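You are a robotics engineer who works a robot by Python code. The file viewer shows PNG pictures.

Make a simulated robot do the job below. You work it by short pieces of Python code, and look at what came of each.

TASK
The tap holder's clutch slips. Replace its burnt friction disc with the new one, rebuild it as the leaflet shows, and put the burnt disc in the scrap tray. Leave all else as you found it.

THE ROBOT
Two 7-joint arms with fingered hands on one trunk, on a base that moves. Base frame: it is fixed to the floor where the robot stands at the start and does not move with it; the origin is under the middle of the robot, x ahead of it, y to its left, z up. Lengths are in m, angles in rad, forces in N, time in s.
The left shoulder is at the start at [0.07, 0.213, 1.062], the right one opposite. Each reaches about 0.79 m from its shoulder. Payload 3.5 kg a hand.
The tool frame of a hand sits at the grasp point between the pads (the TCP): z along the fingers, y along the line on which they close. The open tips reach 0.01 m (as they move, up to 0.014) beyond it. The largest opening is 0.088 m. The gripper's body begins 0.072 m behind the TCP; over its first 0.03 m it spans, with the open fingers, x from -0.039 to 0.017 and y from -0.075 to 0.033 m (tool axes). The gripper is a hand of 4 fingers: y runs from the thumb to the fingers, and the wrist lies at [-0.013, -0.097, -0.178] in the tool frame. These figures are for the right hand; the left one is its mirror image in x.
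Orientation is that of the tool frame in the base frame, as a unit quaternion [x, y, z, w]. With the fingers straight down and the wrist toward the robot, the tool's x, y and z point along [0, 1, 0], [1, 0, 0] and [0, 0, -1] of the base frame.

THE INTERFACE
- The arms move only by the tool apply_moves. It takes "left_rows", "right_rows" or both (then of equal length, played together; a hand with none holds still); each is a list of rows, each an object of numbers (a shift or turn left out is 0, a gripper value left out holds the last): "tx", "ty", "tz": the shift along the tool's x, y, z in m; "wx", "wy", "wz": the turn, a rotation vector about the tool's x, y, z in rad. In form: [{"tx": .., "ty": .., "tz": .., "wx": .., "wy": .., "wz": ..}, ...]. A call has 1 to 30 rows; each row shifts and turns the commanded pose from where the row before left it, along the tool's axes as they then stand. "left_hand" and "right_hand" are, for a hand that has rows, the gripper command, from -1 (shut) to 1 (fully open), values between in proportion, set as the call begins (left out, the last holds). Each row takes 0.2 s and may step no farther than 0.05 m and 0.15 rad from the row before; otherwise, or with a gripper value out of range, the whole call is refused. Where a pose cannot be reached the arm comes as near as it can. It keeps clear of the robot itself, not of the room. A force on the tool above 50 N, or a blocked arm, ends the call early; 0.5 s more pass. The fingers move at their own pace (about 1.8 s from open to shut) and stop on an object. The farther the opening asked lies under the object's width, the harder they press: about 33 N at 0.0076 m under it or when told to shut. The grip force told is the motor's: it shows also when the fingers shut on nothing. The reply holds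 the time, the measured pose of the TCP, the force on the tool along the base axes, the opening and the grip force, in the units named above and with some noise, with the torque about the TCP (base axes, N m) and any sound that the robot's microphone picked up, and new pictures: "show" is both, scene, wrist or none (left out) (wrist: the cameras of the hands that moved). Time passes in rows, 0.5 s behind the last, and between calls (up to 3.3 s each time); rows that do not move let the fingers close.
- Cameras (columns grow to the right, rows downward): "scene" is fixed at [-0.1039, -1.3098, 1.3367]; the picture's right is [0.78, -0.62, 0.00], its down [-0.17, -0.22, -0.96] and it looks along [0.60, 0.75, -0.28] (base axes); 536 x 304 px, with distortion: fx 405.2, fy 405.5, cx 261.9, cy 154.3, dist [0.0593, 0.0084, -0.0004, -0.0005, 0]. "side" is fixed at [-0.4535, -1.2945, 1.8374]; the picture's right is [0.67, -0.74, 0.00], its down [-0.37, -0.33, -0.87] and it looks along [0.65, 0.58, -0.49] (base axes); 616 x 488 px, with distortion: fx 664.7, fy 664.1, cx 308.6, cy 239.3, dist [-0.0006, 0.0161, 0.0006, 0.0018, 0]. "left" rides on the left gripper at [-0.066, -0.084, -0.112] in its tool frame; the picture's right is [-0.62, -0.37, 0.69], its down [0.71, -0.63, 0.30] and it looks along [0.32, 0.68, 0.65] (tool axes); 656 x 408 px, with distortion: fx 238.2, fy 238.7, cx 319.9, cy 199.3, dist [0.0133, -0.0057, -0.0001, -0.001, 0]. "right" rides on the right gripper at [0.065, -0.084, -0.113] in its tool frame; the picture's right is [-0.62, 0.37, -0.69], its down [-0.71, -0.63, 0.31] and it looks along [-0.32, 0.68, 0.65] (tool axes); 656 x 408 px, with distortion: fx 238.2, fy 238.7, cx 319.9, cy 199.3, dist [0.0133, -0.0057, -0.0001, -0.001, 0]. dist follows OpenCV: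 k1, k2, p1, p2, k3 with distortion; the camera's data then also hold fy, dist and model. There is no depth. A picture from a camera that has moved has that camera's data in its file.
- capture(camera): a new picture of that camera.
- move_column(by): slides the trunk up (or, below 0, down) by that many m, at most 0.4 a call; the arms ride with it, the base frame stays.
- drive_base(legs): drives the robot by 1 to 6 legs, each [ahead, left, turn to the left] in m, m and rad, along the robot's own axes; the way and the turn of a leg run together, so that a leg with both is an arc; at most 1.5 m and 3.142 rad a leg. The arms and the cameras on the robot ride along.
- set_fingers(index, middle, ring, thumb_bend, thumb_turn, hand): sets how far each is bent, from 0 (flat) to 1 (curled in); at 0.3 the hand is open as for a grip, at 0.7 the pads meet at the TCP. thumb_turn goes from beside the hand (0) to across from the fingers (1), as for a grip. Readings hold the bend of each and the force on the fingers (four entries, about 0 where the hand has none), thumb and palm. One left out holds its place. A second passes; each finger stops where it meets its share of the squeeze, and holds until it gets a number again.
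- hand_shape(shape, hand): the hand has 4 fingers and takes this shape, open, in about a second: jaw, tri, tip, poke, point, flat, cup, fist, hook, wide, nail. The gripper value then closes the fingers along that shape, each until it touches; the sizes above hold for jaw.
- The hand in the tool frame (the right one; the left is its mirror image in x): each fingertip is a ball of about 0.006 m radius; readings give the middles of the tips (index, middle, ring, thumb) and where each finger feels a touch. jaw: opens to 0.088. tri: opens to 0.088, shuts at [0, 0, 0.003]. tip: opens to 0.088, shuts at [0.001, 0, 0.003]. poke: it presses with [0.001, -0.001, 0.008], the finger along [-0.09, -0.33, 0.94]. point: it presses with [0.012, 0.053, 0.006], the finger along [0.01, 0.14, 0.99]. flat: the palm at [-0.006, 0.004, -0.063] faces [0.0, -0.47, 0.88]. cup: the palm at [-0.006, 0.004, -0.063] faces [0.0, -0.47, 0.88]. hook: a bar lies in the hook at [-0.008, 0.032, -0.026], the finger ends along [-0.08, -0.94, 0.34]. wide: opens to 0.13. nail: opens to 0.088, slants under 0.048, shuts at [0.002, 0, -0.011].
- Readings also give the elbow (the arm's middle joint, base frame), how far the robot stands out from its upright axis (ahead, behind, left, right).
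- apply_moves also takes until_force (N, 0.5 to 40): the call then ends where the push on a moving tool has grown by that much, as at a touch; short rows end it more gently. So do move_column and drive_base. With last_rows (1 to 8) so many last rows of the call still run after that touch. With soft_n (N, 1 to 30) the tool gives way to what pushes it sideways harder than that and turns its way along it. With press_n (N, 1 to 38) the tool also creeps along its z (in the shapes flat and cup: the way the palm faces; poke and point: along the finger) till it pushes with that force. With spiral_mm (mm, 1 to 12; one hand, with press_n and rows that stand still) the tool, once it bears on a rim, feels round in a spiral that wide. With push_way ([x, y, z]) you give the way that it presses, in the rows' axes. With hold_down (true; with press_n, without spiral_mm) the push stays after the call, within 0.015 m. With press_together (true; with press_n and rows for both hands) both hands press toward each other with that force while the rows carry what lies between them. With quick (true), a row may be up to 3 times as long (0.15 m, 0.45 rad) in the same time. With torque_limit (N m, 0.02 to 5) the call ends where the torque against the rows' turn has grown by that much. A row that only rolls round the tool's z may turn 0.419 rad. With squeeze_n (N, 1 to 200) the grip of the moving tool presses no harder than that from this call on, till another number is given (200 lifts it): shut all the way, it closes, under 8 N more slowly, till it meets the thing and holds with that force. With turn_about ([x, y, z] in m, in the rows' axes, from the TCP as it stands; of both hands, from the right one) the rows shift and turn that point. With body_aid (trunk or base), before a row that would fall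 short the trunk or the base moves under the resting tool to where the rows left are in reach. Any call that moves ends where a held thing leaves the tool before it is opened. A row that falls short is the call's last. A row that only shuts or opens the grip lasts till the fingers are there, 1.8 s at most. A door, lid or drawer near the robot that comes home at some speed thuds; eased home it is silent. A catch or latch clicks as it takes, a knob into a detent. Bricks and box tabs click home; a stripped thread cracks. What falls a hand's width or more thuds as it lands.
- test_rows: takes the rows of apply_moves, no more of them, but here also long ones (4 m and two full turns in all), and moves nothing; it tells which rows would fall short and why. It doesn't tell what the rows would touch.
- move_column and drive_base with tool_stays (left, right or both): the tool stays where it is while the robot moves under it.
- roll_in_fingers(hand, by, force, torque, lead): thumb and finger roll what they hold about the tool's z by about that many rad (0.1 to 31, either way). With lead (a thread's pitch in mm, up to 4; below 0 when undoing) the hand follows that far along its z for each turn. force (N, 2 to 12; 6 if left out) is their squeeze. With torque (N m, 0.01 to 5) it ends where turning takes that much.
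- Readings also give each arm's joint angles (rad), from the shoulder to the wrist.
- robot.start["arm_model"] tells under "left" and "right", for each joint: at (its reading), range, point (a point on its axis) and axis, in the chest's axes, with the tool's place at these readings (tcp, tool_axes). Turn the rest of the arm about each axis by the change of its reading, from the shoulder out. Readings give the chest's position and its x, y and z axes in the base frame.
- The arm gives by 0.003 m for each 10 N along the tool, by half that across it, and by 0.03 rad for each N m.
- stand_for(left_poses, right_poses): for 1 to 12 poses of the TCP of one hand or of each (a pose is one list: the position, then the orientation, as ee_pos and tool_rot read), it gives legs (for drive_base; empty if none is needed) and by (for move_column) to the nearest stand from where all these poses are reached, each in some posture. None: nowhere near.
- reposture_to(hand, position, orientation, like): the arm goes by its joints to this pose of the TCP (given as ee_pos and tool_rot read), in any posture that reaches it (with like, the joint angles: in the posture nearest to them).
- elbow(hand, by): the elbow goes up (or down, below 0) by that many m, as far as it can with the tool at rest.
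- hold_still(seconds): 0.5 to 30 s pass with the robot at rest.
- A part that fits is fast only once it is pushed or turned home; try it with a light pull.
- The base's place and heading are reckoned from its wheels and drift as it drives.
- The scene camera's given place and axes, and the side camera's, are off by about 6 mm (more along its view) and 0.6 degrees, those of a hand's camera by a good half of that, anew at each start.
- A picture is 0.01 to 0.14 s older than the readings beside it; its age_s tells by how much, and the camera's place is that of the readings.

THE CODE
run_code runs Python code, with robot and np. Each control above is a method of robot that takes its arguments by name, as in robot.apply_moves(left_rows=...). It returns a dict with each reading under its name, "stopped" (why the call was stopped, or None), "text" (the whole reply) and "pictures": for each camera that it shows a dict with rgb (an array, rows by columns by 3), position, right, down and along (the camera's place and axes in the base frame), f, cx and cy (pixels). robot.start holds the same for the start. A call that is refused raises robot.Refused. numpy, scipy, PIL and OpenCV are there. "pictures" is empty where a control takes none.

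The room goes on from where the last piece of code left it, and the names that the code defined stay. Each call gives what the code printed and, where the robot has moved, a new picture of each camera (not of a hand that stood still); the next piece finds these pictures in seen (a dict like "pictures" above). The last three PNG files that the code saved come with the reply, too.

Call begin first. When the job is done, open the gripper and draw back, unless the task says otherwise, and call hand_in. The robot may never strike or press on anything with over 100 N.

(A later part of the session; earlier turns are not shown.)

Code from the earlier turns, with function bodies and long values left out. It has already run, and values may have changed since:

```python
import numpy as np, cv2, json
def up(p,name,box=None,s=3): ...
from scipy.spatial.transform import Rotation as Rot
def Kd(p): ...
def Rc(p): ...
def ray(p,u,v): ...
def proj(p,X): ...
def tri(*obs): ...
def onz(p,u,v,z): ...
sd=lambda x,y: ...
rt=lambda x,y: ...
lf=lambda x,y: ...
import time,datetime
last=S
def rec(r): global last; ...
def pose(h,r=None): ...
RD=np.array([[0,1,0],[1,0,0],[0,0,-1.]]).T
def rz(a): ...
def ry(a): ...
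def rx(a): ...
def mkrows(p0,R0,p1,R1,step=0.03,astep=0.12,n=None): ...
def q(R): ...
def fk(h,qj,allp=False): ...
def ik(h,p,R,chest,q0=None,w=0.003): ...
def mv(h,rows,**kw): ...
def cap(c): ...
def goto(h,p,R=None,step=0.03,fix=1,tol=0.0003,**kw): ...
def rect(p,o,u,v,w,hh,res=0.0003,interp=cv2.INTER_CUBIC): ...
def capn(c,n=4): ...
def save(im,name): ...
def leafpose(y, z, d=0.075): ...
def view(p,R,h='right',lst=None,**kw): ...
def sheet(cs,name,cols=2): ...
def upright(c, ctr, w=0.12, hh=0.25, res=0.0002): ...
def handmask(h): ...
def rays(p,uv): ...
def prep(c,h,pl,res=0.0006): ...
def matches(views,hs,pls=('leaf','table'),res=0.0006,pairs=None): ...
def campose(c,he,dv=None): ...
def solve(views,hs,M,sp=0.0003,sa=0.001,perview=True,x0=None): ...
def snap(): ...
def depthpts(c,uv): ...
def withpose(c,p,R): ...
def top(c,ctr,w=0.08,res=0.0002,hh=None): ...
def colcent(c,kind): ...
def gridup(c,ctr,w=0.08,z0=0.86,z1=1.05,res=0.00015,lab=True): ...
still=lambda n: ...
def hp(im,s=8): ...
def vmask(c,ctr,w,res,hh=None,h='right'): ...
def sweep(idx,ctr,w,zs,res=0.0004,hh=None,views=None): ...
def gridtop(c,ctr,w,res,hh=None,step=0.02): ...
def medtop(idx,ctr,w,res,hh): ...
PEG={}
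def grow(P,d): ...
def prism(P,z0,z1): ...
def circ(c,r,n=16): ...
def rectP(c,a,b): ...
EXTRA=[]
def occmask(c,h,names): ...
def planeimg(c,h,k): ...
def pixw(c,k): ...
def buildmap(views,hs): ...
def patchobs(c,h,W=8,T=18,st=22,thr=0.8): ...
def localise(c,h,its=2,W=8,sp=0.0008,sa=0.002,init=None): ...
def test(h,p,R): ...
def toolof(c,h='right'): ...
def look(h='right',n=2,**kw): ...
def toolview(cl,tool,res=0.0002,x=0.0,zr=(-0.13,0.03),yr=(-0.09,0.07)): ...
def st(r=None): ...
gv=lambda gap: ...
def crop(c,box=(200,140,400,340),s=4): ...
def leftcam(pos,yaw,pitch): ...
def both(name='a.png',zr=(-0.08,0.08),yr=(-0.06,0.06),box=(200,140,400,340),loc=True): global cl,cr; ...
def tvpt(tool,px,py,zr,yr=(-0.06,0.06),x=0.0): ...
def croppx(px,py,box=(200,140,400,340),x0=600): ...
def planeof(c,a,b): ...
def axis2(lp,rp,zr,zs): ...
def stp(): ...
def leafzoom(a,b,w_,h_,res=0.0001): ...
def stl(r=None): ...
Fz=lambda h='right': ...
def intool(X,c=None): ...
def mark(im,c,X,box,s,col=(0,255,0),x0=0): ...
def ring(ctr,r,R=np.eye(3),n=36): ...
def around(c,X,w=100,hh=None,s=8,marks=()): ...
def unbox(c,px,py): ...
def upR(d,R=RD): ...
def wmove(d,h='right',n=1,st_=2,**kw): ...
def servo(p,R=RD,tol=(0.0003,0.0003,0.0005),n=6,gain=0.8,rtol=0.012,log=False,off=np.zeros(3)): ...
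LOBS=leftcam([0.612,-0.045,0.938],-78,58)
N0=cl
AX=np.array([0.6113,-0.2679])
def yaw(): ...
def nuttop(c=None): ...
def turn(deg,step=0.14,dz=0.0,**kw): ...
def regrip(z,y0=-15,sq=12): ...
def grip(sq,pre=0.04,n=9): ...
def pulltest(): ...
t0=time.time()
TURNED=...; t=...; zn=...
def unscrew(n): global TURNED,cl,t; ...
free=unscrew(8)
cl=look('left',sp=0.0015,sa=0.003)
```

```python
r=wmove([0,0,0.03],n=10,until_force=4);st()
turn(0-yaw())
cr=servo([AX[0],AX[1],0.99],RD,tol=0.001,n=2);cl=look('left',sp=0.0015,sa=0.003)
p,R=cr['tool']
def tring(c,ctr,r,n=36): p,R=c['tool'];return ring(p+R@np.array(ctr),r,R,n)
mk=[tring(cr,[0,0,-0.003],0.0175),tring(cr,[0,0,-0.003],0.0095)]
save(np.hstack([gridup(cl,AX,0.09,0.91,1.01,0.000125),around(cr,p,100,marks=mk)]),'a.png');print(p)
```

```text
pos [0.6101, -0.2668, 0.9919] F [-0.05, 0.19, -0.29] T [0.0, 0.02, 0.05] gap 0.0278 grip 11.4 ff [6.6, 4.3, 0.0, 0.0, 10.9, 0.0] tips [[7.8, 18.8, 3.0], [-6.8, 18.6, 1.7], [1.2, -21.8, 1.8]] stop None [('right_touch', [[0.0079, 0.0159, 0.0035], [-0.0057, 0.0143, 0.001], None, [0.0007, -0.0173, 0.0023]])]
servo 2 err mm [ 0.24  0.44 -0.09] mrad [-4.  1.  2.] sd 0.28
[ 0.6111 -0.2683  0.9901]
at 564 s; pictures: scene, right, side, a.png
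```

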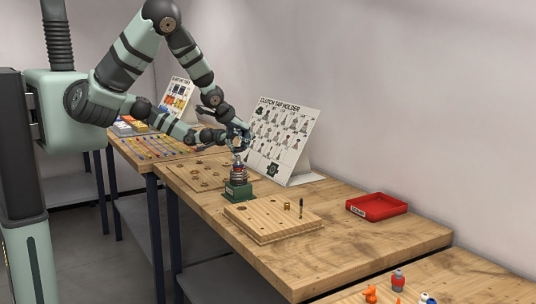

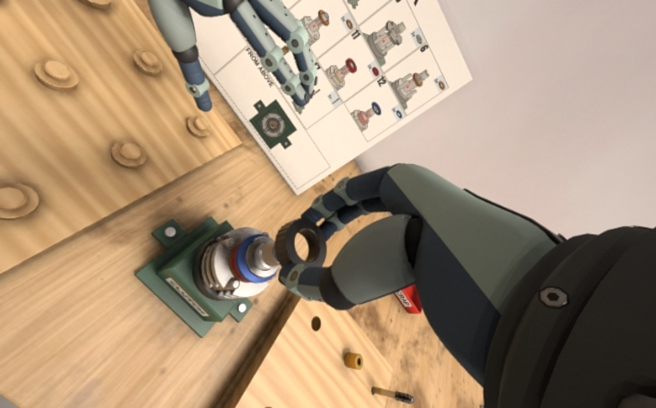

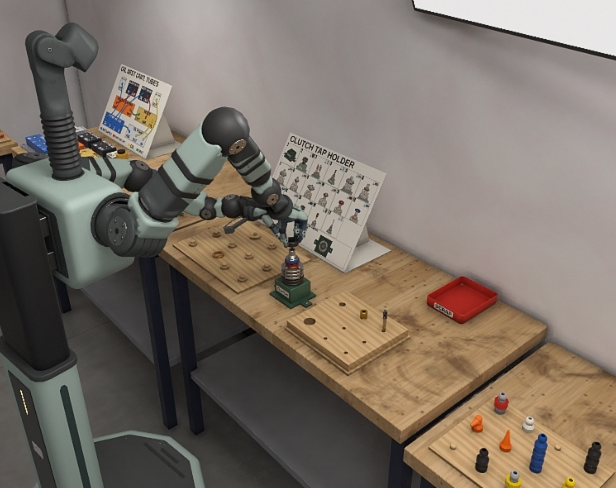

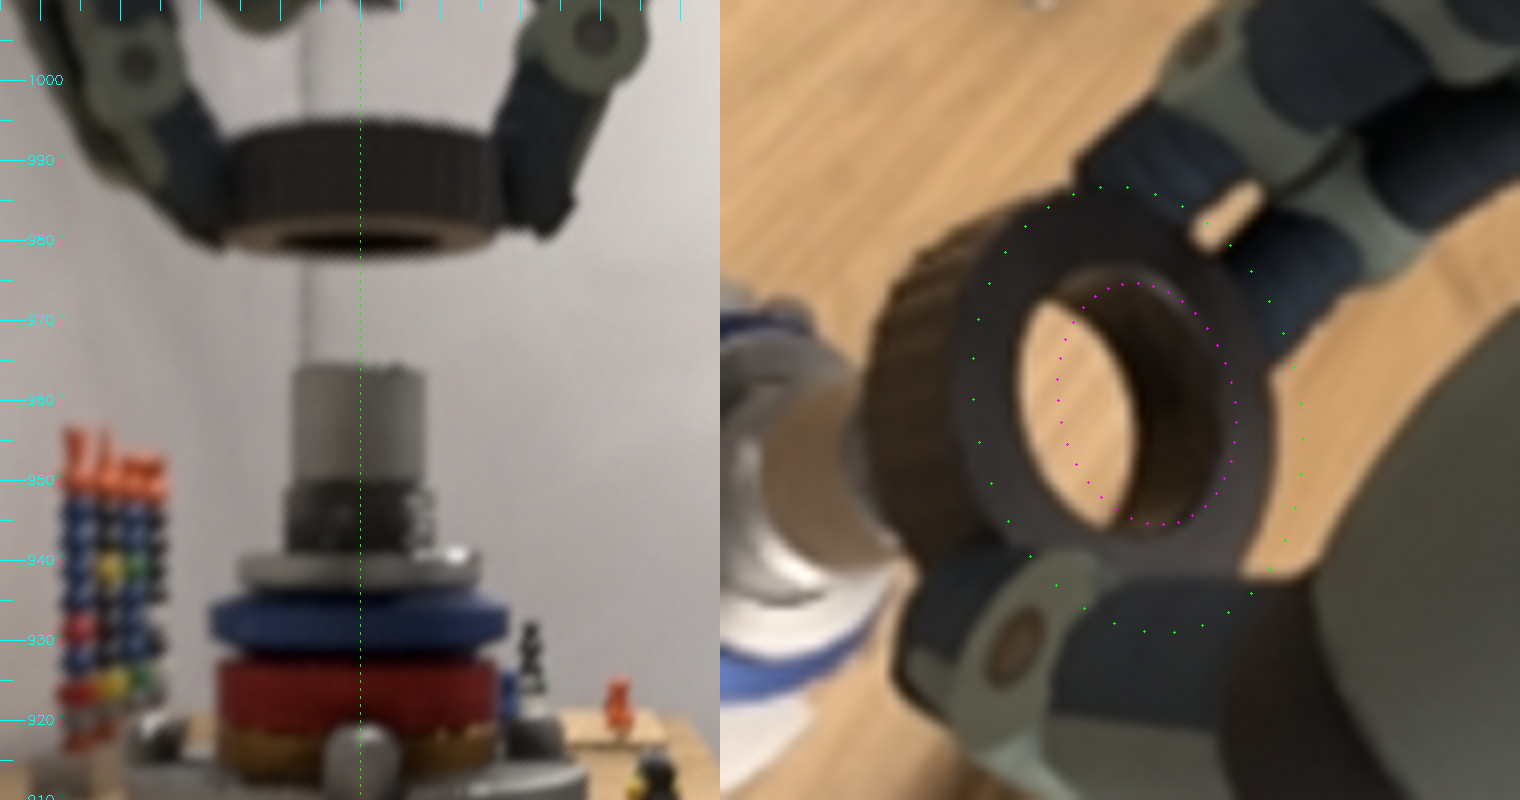

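```python
LFAR=leftcam([0.56,0.24,0.94],-78,58)
def left_out(): r=goto('left',*LFAR,fix=0)
def left_in(): r=goto('left',*LOBS,fix=1)
def lookl(): return look('left',sp=0.0015,sa=0.003)
left_out();print(last['left_joint angles'],last['left_elbow'])
pg=PEG[2,0];off=np.array([0.0015,-0.0003,0.0095])
goto('right',[0.66,-0.18,0.99],RD,fix=0,step=0.02)
goto('right',[*pg,0.90],RD,fix=0,step=0.02)
goto('right',[*pg,0.875],RD,fix=0,until_force=2)
cr=look();cl=lookl();print(cr['tool'][0],cr['inf'],cl['inf'])
def pegmarks(pg): return [ring([*pg,0.836],0.014),ring([*pg,0.844],0.0075)]
save(np.hstack([around(cr,[*pg,0.85],100,s=7,marks=pegmarks(pg)),around(cr,[*PEG[1,0],0.84],100,s=7,marks=pegmarks(PEG[1,0]))]),'a.png')
save(np.hstack([gridup(cl,PEG[k],0.05,0.82,0.86,0.0001) for k in((1,2),(0,1),(1,1))]),'b.png')
```

```text
[1.382, 0.81, 0.916, 1.321, -0.972, -0.775, -1.412] [0.4134, 0.4129, 1.1082]
[ 0.732  -0.1425  0.8752] {'n': 584, 'sd': 0.13, 'rms': 0.039, 'd': array([ 0.1, -1.1,  0.2, -0.3, -0.2,  0.9])} {'n': 257, 'sd': 0.44, 'rms': 0.157, 'd': array([-1.3, -0.4,  0.4,  1.9, -0.5,  0.1])}
at 574 s; pictures: scene, right, left, side, a.png, b.png
```

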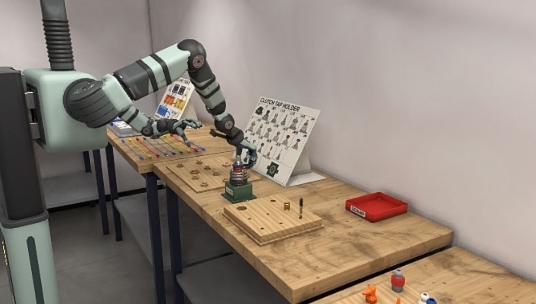

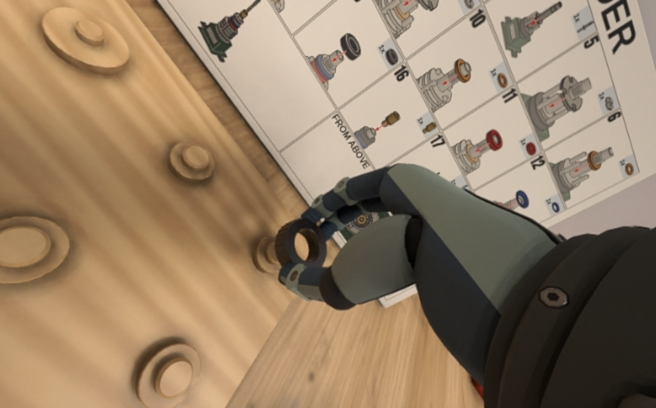

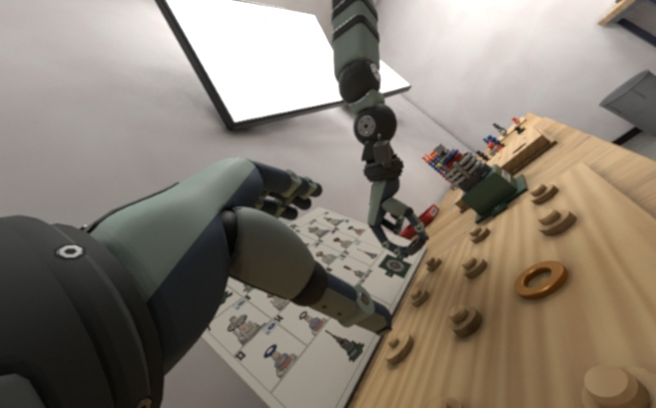

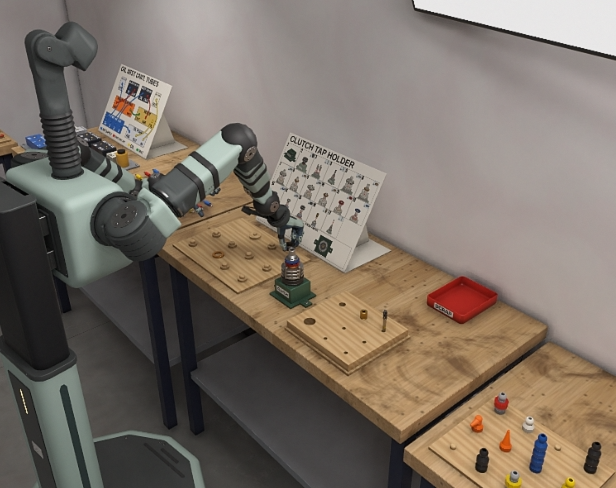

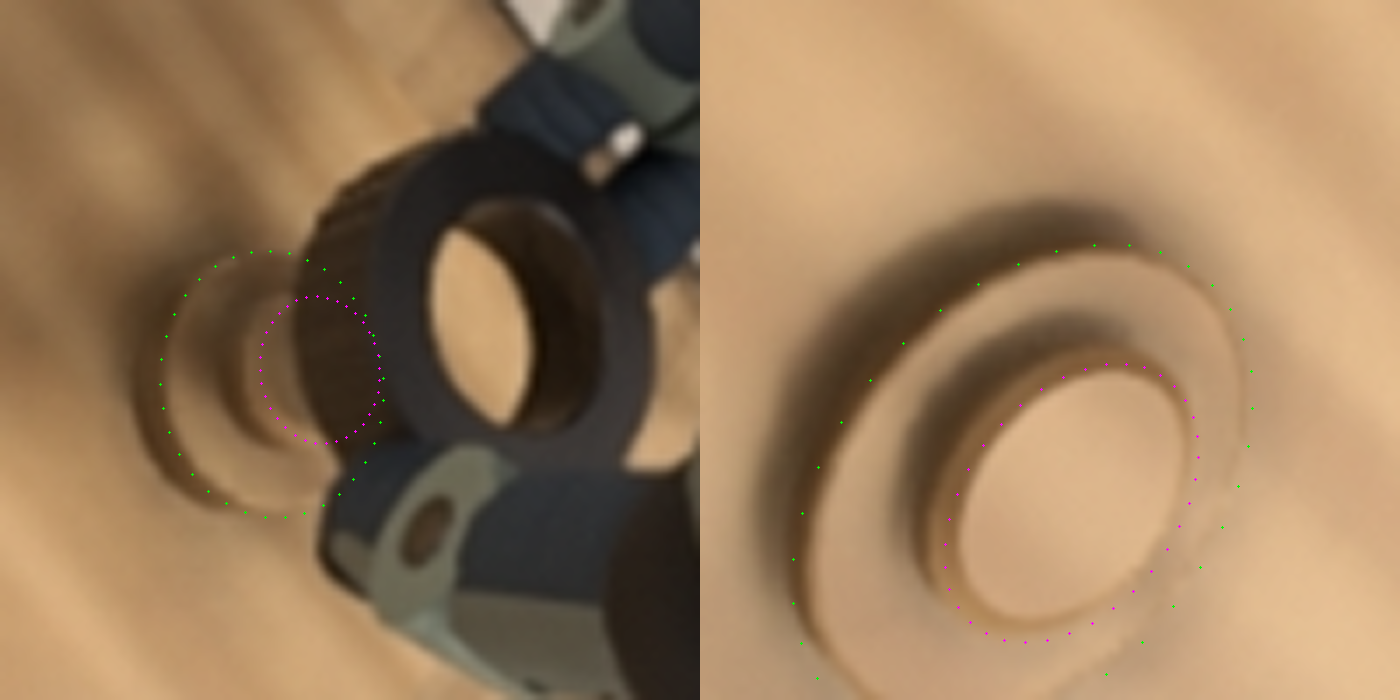

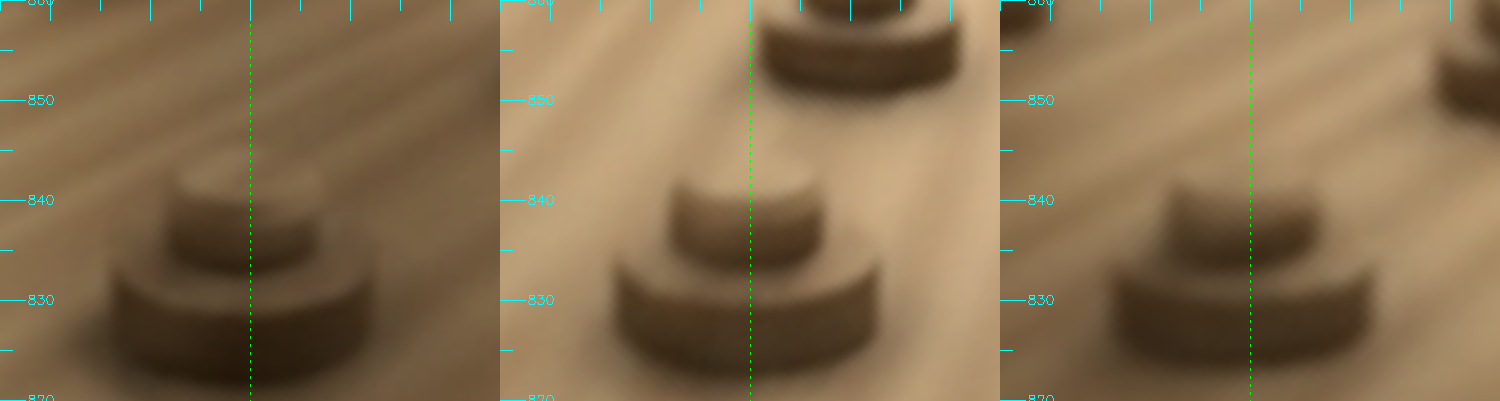

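```python
PARK={}
def putpeg(name,key,off,R,opengap,f=2.0):
    # off: tool-frame place of the middle of the part's underside
    pg=PEG[key];tg=np.array([*pg,0.848])-R@off
    p0=pose('right')[0]
    if p0[2]>tg[2]+0.02: goto('right',tg+[0,0,0.015],R,fix=0,step=0.02)
    goto('right',tg,R,fix=0,until_force=2)
    c=servo(tg,R,tol=(0.0005,0.0005,0.001),off=off,n=4)
    r=wmove([0,0,-0.016],n=14,st_=3,until_force=f);c=look();zb=(c['tool'][0]+c['tool'][1]@off)
    print('touch',bool(r['stopped']),'underside at',zb,'F',r['right_ft_force'])
    if not r['stopped'] or zb[2]>0.8385: print('NOT SEATED');return False
    PARK[name]=dict(key=key,tool=c['tool'],off=off)
    mv('right',still(6),right_hand=gv(opengap));wmove([0,0,0.03],n=3)
    return True
ok=putpeg('nut',(2,0),off,RD,0.048)
cr=look();save(around(cr,[*pg,0.845],100,s=6,marks=[ring([*pg,0.848],0.0175)]),'a.png')
if ok:
    goto('right',[0.68,-0.17,1.0],RD,fix=0);goto('right',[*AX,1.0],RD,fix=0,right_hand=gv(0.044));left_in()
    goto('right',[*AX,0.945],RD,fix=0,until_force=2);cr=servo([*AX,0.9428],RD,tol=(0.0004,0.0004,0.0003));cl=lookl();st()
    save(gridup(cl,AX,0.09,0.91,0.98,0.0001),'b.png')
```

```text
servo 2 err mm [-0.43  0.49 -0.68] mrad [-0.  2. -3.] sd 0.13
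STOPPED: stopped in row 14 (right hand): the force on the tool changed by as much as was asked; the commanded pose now lies on the row's line, as far along as the tool got
touch True underside at [ 0.735  -0.143   0.8366] F [0.4, 0.4, -0.4]
servo 6 err mm [ 0.01  0.44 -0.42] mrad [-4. -0. -3.] sd 0.24
pos [0.6122, -0.2681, 0.9424] F [-0.02, 0.19, 0.54] T [0.02, -0.03, -0.02] gap 0.0436 grip 0.1 ff [0.0, 0.1, 0.0, 0.1, 0.1, 0.0] tips [[6.8, 28.2, 3.4], [-7.6, 27.6, 1.8], [0.5, -29.0, 2.9]] stop None []
at 599 s; pictures: scene, right, left, side, a.png, b.png
```

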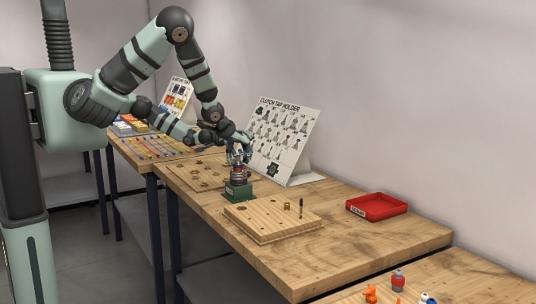

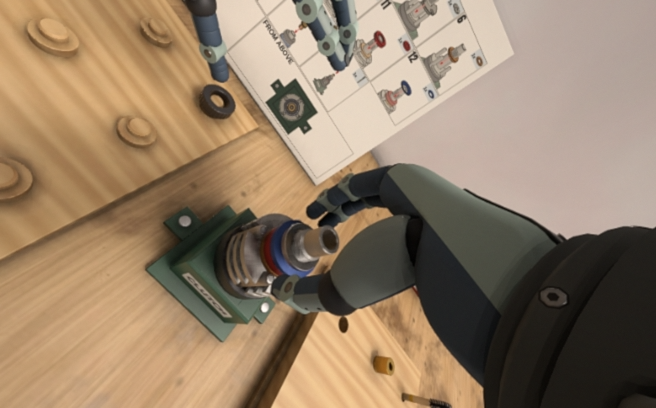

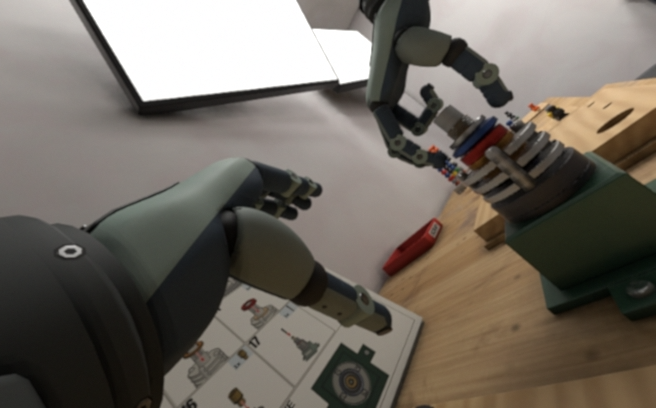

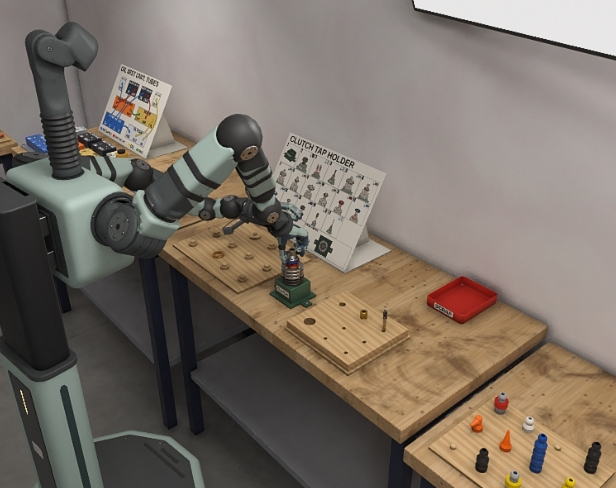

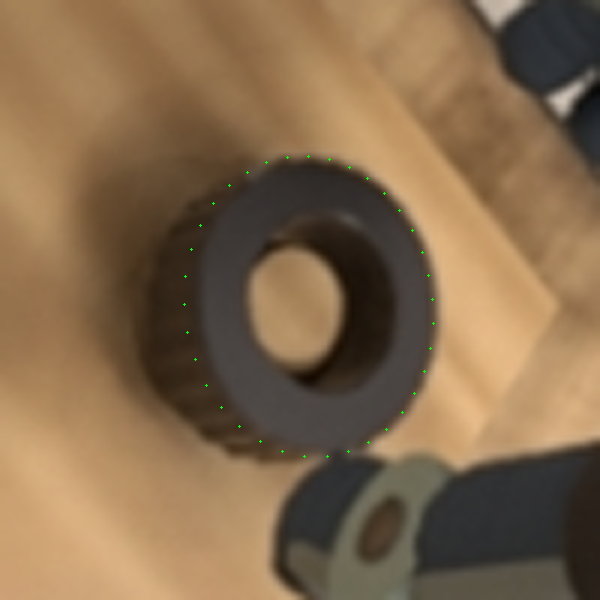

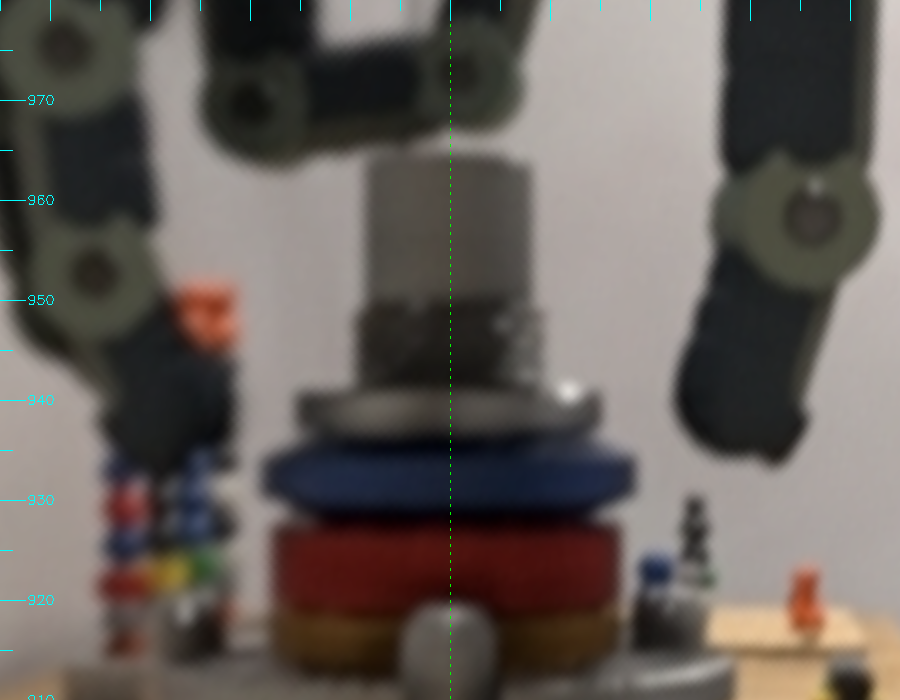

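```python
EXTRA.append(prism(circ(PEG[2,0],0.022),0.83,0.85))
cr=servo([*AX,0.9438],RD,tol=(0.0005,0.0005,0.0003))
grip(7,pre=0.036);st()
cl=lookl();a=gridup(cl,AX,0.07,0.91,0.98,0.0001)
r=wmove([0,0,0.008],n=5,st_=3,until_force=3);st()
cl=lookl();save(np.hstack([a,gridup(cl,AX,0.07,0.91,0.98,0.0001)]),'a.png')
```

```text
servo 6 err mm [-0.33 -0.11  0.6 ] mrad [-3. -0. -3.] sd 0.24
pos [0.612, -0.2677, 0.9439] F [0.7, -0.67, 0.1] T [-0.01, -0.04, -0.02] gap 0.0253 grip 7.2 ff [3.5, 3.2, 0.0, 0.0, 5.5, 0.1] tips [[7.0, 17.9, 4.2], [-7.4, 19.4, 2.3], [0.7, -19.4, 1.6]] stop None [('right_touch', [[0.0063, 0.0136, 0.0043], [-0.0043, 0.0166, 0.0079], None, [0.0, -0.016, 0.0019]])]
pos [0.6111, -0.2679, 0.9516] F [-0.06, 0.0, 0.12] T [0.0, -0.01, 0.0] gap 0.0249 grip 7.1 ff [3.5, 2.3, 0.0, 0.0, 5.5, 0.0] tips [[7.0, 17.9, 4.2], [-6.9, 16.9, 3.8], [0.7, -19.4, 1.6]] stop None [('right_touch', [[0.0061, 0.014, 0.0032], [-0.0054, 0.014, 0.0029], None, [-0.0003, -0.0164, 0.0031]])]
at 609 s; pictures: scene, right, side, a.png
```

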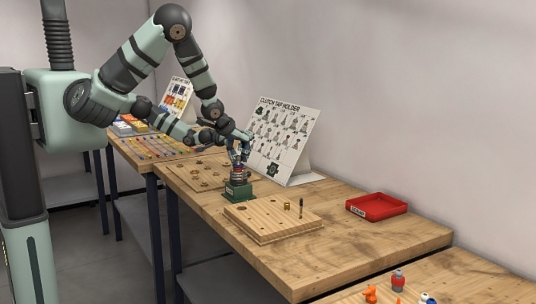

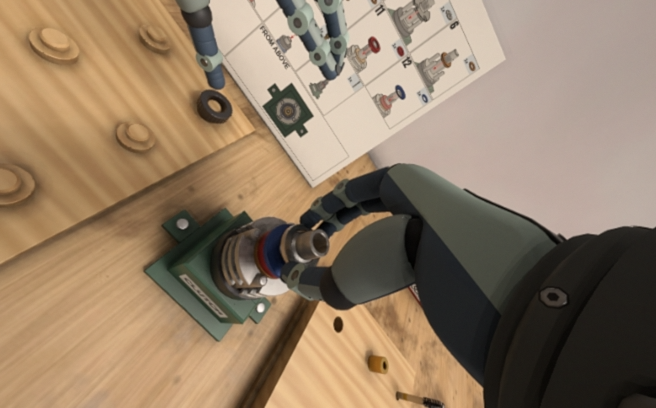

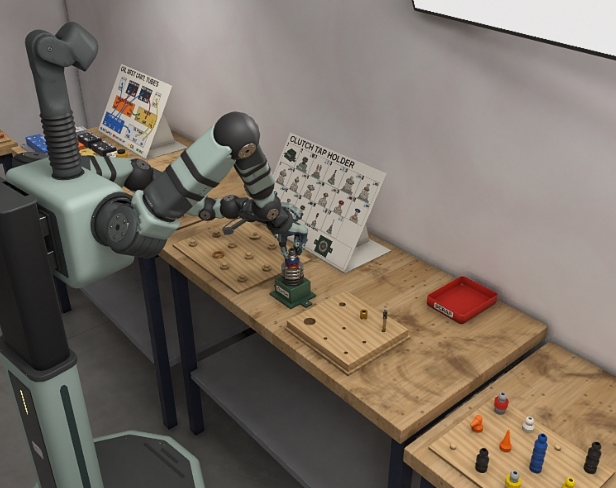

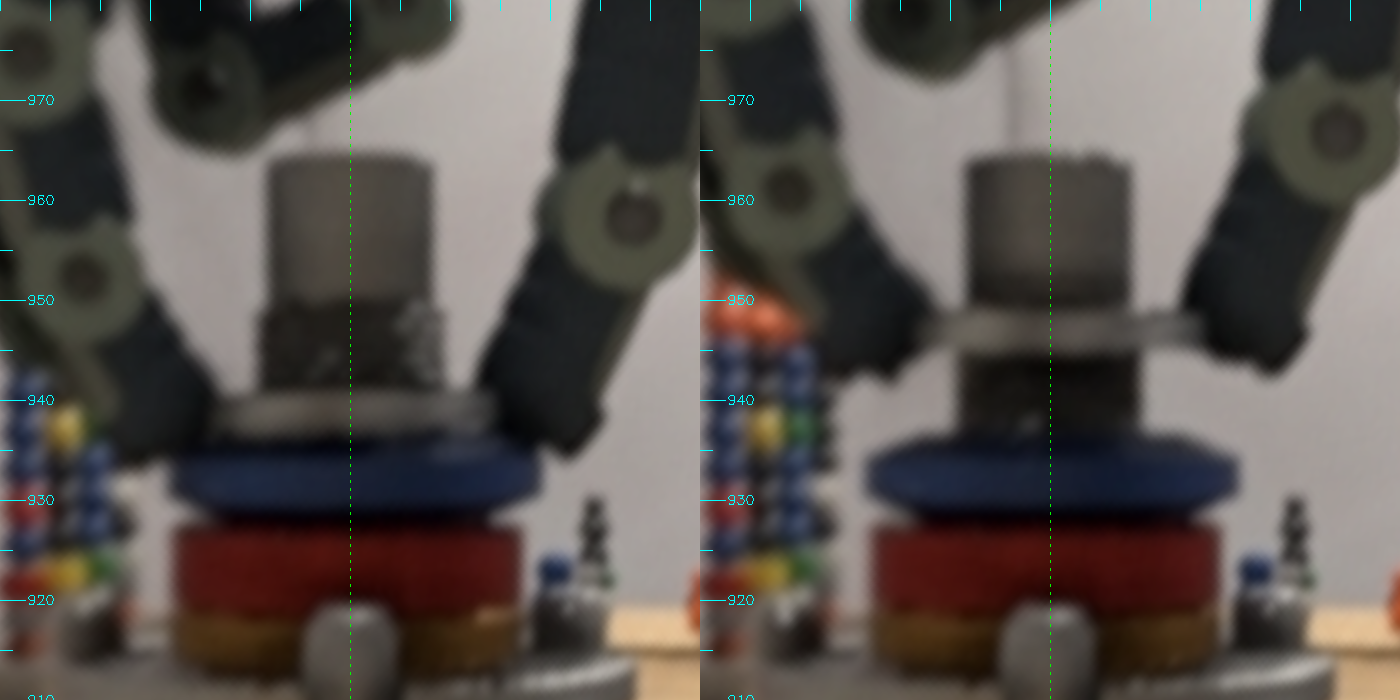

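```python
from scipy.ndimage import map_coordinates
from scipy.optimize import minimize
def edgescore(c,ctr,R,circles,n=72,cap_=40):
    if 'grad' not in c:
        f=cv2.GaussianBlur(np.sqrt(c['rgb'].astype(np.float32))*16,(0,0),0.6)
        c['grad']=(cv2.Sobel(f,cv2.CV_32F,1,0)/8,cv2.Sobel(f,cv2.CV_32F,0,1)/8)
    gx,gy=c['grad'];s=0
    for r_,dz in circles:
        uv=proj(c,ring(np.array(ctr)+R[:,2]*dz,r_,R,n));t=np.roll(uv,-1,0)-np.roll(uv,1,0);t/=np.linalg.norm(t,axis=1)[:,None]
        g=np.array([map_coordinates(gx[...,k],uv[:,::-1].T,order=1)*t[:,1]-map_coordinates(gy[...,k],uv[:,::-1].T,order=1)*t[:,0] for k in range(3)])
        s+=np.sqrt(np.minimum(np.linalg.norm(g,axis=0),cap_)+1).mean()
    return s
def fitring(c,ctr,R,circles,rng=0.004,stp_=0.0005):
    ctr=np.array(ctr,float);gs=np.arange(-rng,rng+1e-9,stp_)
    Sg=np.array([[edgescore(c,ctr+a*R[:,0]+b*R[:,1],R,circles,48) for b in gs] for a in gs]);i,j=np.unravel_index(Sg.argmax(),Sg.shape)
    s=minimize(lambda x:-edgescore(c,ctr+x[0]*1e-3*R[:,0]+x[1]*1e-3*R[:,1],R,circles),[gs[i]*1e3,gs[j]*1e3],method='Nelder-Mead',options=dict(xatol=0.02,fatol=1e-3,initial_simplex=np.array([gs[i]*1e3,gs[j]*1e3])+np.array([[0,0],[.3,0],[0,.3]])))
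    return ctr+s.x[0]*1e-3*R[:,0]+s.x[1]*1e-3*R[:,1]
def inhand(c,ztop,circles,x0=(0,0),**kw):
    p,R=c['tool'];X=fitring(c,p+R@np.array([*x0,ztop]),R,circles,**kw);o=R.T@(X-p)
    return o,[ring(X+R[:,2]*dz,r_,R) for r_,dz in circles]
r=wmove([0,0,0.035],n=10,until_force=3);st()
cr=look();cl=lookl();print(cr['tool'][0])
o,mk=inhand(cr,0.0027,[(0.015,0),(0.0105,0)]);print(o*1e3)
save(np.hstack([gridup(cl,AX,0.07,0.92,1.0,0.0001),around(cr,cr['tool'][0],80,s=10,marks=mk)]),'a.png')
left_out()
goto('right',[0.68,-0.12,0.99],RD,fix=0,step=0.02)
ok=putpeg('washer',(2,1),o+[0,0,0.004],RD,0.044)
cr=look();pg=PEG[2,1];save(around(cr,[*pg,0.845],100,s=5,marks=[ring([*pg,0.840],0.015)]),'b.png')
```

```text
STOPPED: stopped in row 5 (right hand): the held thing left the tool; the commanded pose is now the measured one
pos [0.6108, -0.2674, 0.9613] F [-0.9, -0.4, 2.2] T [-0.02, 0.0, 0.04] gap 0.0164 grip 7.0 ff [1.7, 0.9, 0.0, 0.1, 3.6, 0.0] tips [[6.6, 10.7, 3.6], [-6.1, 12.0, 1.6], [1.2, -11.8, 0.7]] stop stopped in row 5 (right hand): the held thing left the tool; the commanded pose is now the measured one [('right_touch', [[0.0045, 0.0064, 0.0025], [-0.0035, 0.0077, 0.0024], None, [-0.0008, -0.0069, 0.0017]])]
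[ 0.6107 -0.2674  0.9623]
[ 2.1082 -1.2709  2.7   ]
STOPPED: stopped in row 4 (right hand): the held thing left the tool; the commanded pose is now the measured one
servo 2 err mm [-0.08 -0.08 -0.6 ] mrad [-3.  2. -3.] sd 0.13
STOPPED: stopped in row 5 (right hand): the force on the tool changed by as much as was asked; the commanded pose now lies on the row's line, as far along as the tool got
touch True underside at [ 0.7422 -0.0578  0.8459] F [0.2, 0.1, 0.5]
NOT SEATED
at 622 s; pictures: scene, right, left, side, a.png, b.png
```

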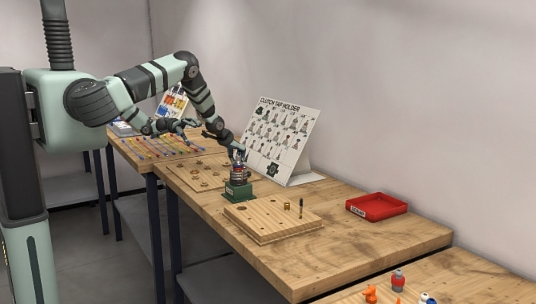

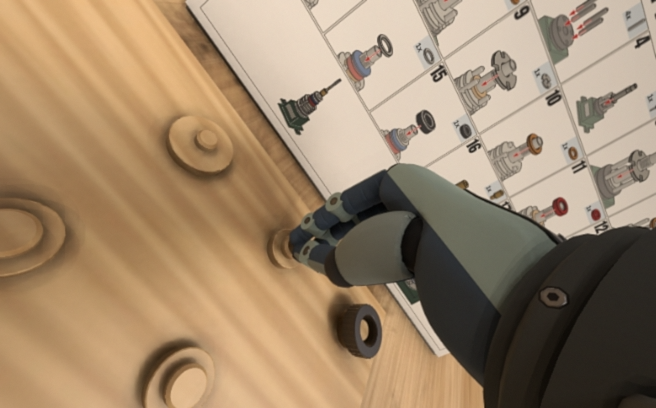

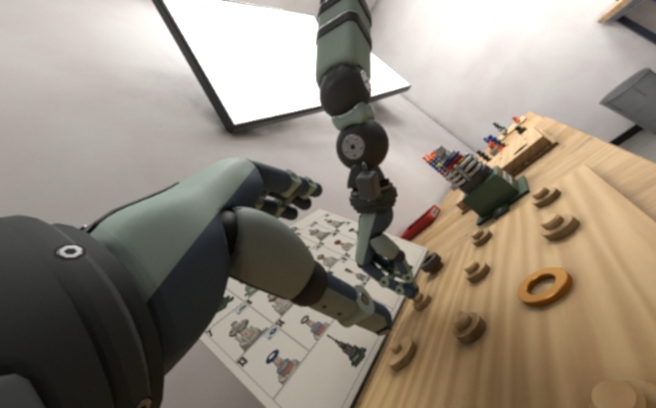

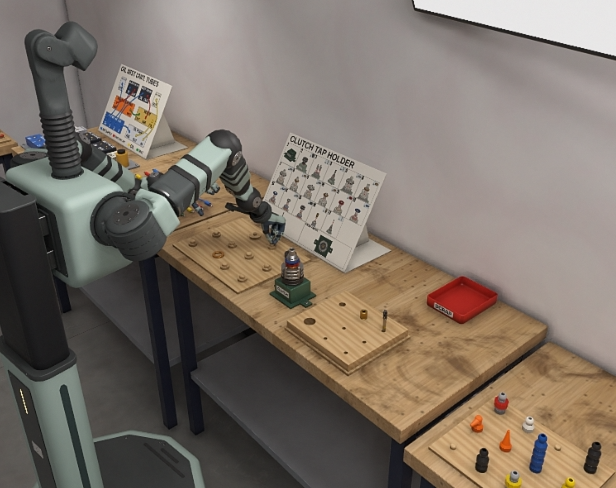

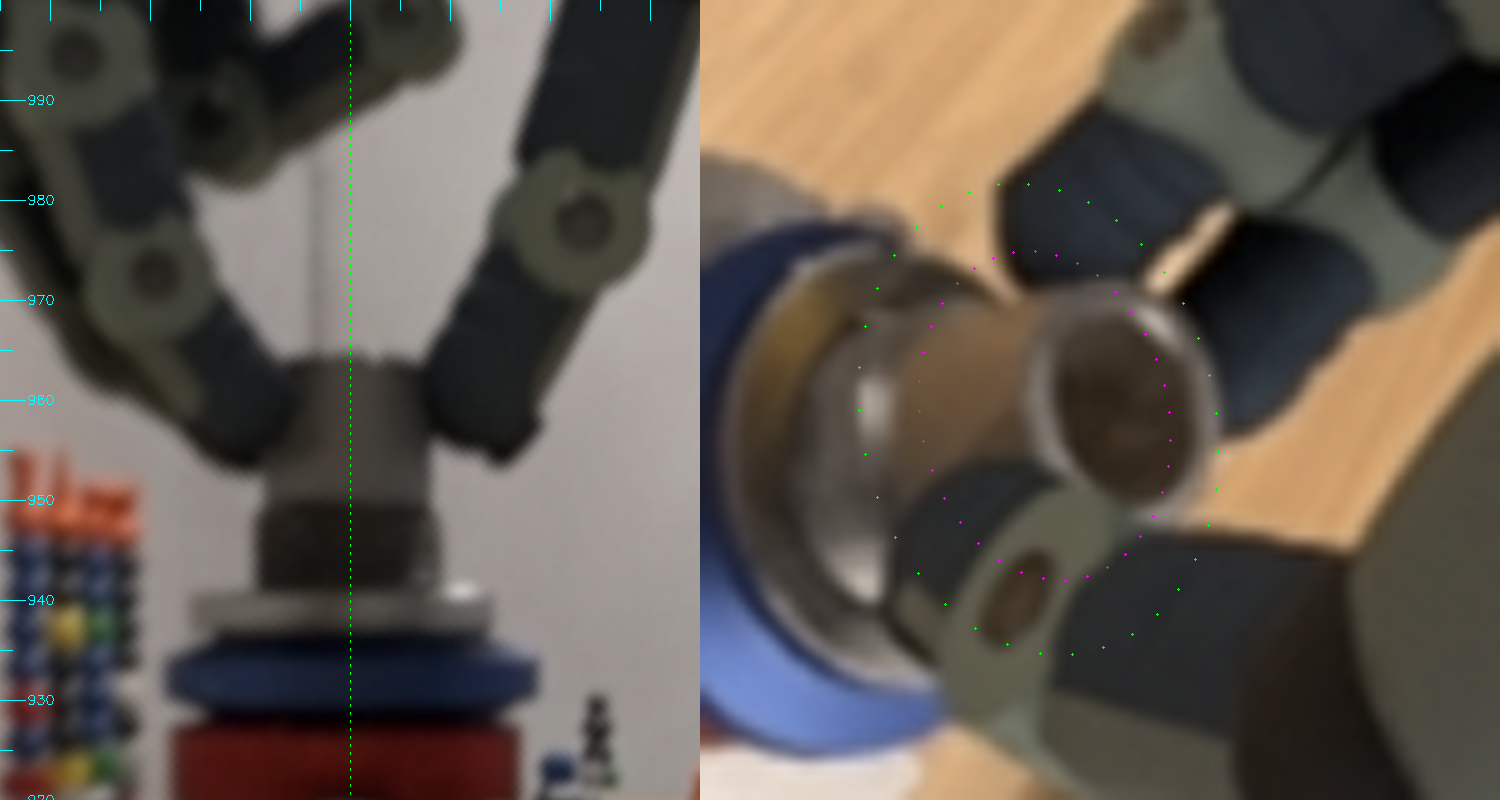

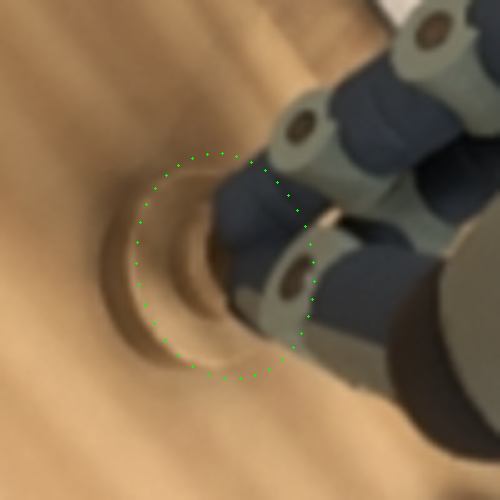

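```python
class Halt(Exception): pass
def mv(h,rows,**kw):
    r=None
    for i in range(0,len(rows),30):
        r=rec(robot.apply_moves(**{h+'_rows':rows[i:i+30]},**kw))
        if r.get('heard'): print('HEARD',r['heard'])
        if r['stopped']:
            if 'changed by as much as was asked' in r['stopped'] or 'torque' in r['stopped']: print('  (touch stop:',r['stopped'][:16]+')');break
            st(r);raise Halt(r['stopped'])
    return r
def goto(h,p,R=None,step=0.03,fix=0,tol=0.0005,**kw):
    p=np.array(p,float);p0,R0=pose(h)
    if R is None:R=R0
    r=mv(h,mkrows(p0,R0,p,R,step)+still(2),**kw)
    if r['stopped']: st(r);raise Halt('touch in goto')
    for k in range(fix+1):
        p0,R0=pose(h);e=np.linalg.norm(p-p0);ea=Rot.from_matrix(R0.T@R).magnitude()
        if e>0.012 or ea>0.06: raise Halt('far off %s %s'%(p-p0,ea))
        if k<fix and (e>tol or ea>0.004): r=mv(h,mkrows(p0,R0,p,R,n=1)+still(1))
    return r
wmove([0,0,0.03],n=3);mv('right',still(6),right_hand=gv(0.05))
goto('right',[0.68,-0.17,1.0],RD);goto('right',[0.64,-0.30,1.01],RD);left_in()
cr=look();cl=lookl()
save(np.hstack([gridup(cl,AX,0.08,0.86,0.97,0.000135),around(cr,[*AX,0.92],136,s=6)[:815]]),'a.png')
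```

```text
at 633 s; pictures: scene, right, left, side, a.png
```

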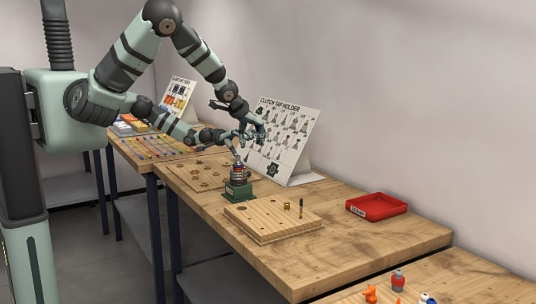

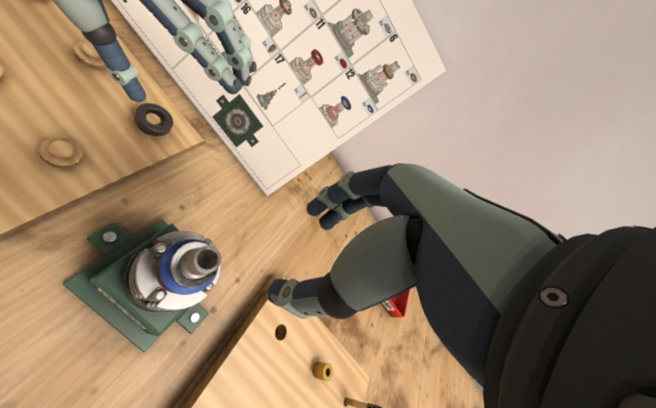

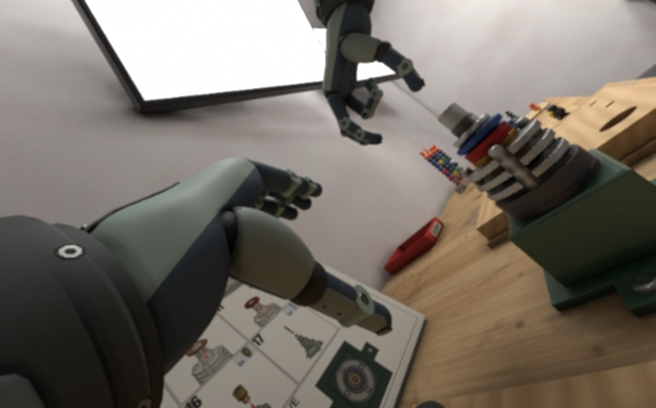

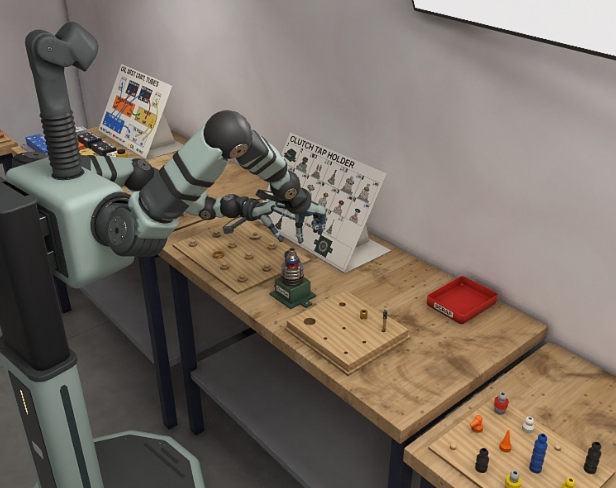

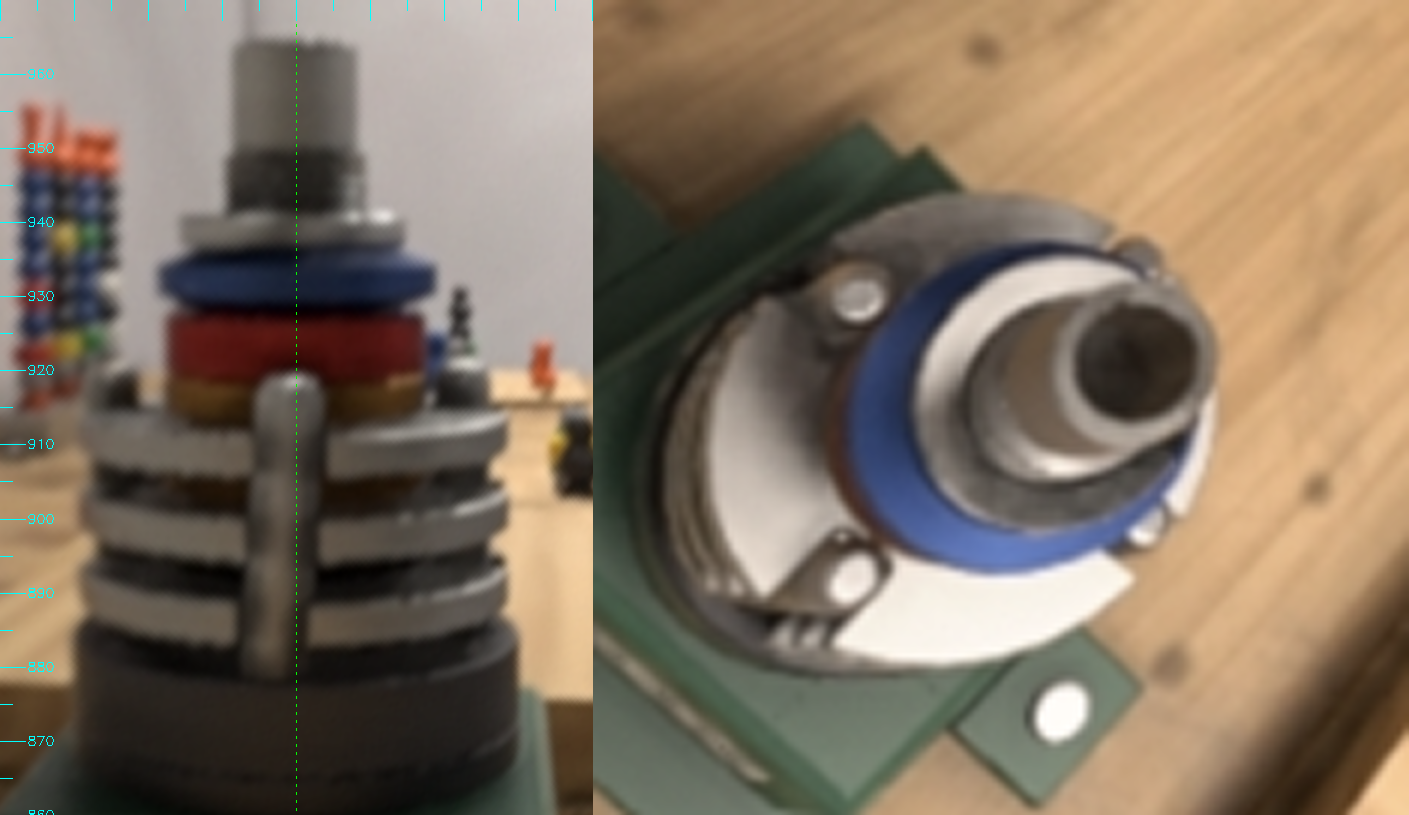

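```python
LND=leftcam([0.60,0.235,0.90],-80,58)
left_out();goto('left',*LND)
ND=np.array([0.607,0.028])
goto('right',[0.62,-0.12,1.0],RD);goto('right',[*ND,0.92],RD);goto('right',[*ND,0.86],RD,until_force=2)
cr=look();cl=lookl();print(cr['inf'],cl['inf'])
X=fitring(cr,[*ND,0.833],np.eye(3),[(0.0175,0),(0.0105,0)]);print(X)
save(np.hstack([gridup(cl,X[:2],0.08,0.815,0.885,0.0001),around(cr,X,100,s=7,marks=[ring(X,0.0175),ring(X,0.0105)])]),'a.png')
```

```text
{'n': 935, 'sd': 0.21, 'rms': 0.061, 'd': array([ 0.5, -0.8,  0.9, -0.4, -2.1,  0.9])} {'n': 170, 'sd': 0.37, 'rms': 0.159, 'd': array([ 0.5, -0.7, -0.3,  1.4,  0.9,  1.6])}
[0.6076 0.029  0.833 ]
Traceback (most recent call last):
  File "code61", line 8, in <module>
    save(np.hstack([gridup(cl,X[:2],0.08,0.815,0.885,0.0001),around(cr,X,100,s=7,marks=[ring(X,0.0175),ring(X,0.0105)])]),'a.png')
         ~~~~~~~~~^^^^^^^^^^^^^^^^^^^^^^^^^^^^^^^^^^^^^^^^^^^^^^^^^^^^^^^^^^^^^^^^^^^^^^^^^^^^^^^^^^^^^^^^^^^^^^^^^^^^^^^
ValueError: all the input array dimensions except for the concatenation axis must match exactly, but along dimension 0, the array at index 0 has size 701 and the array at index 1 has size 700
at 645 s; pictures: scene, right, left, side
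```

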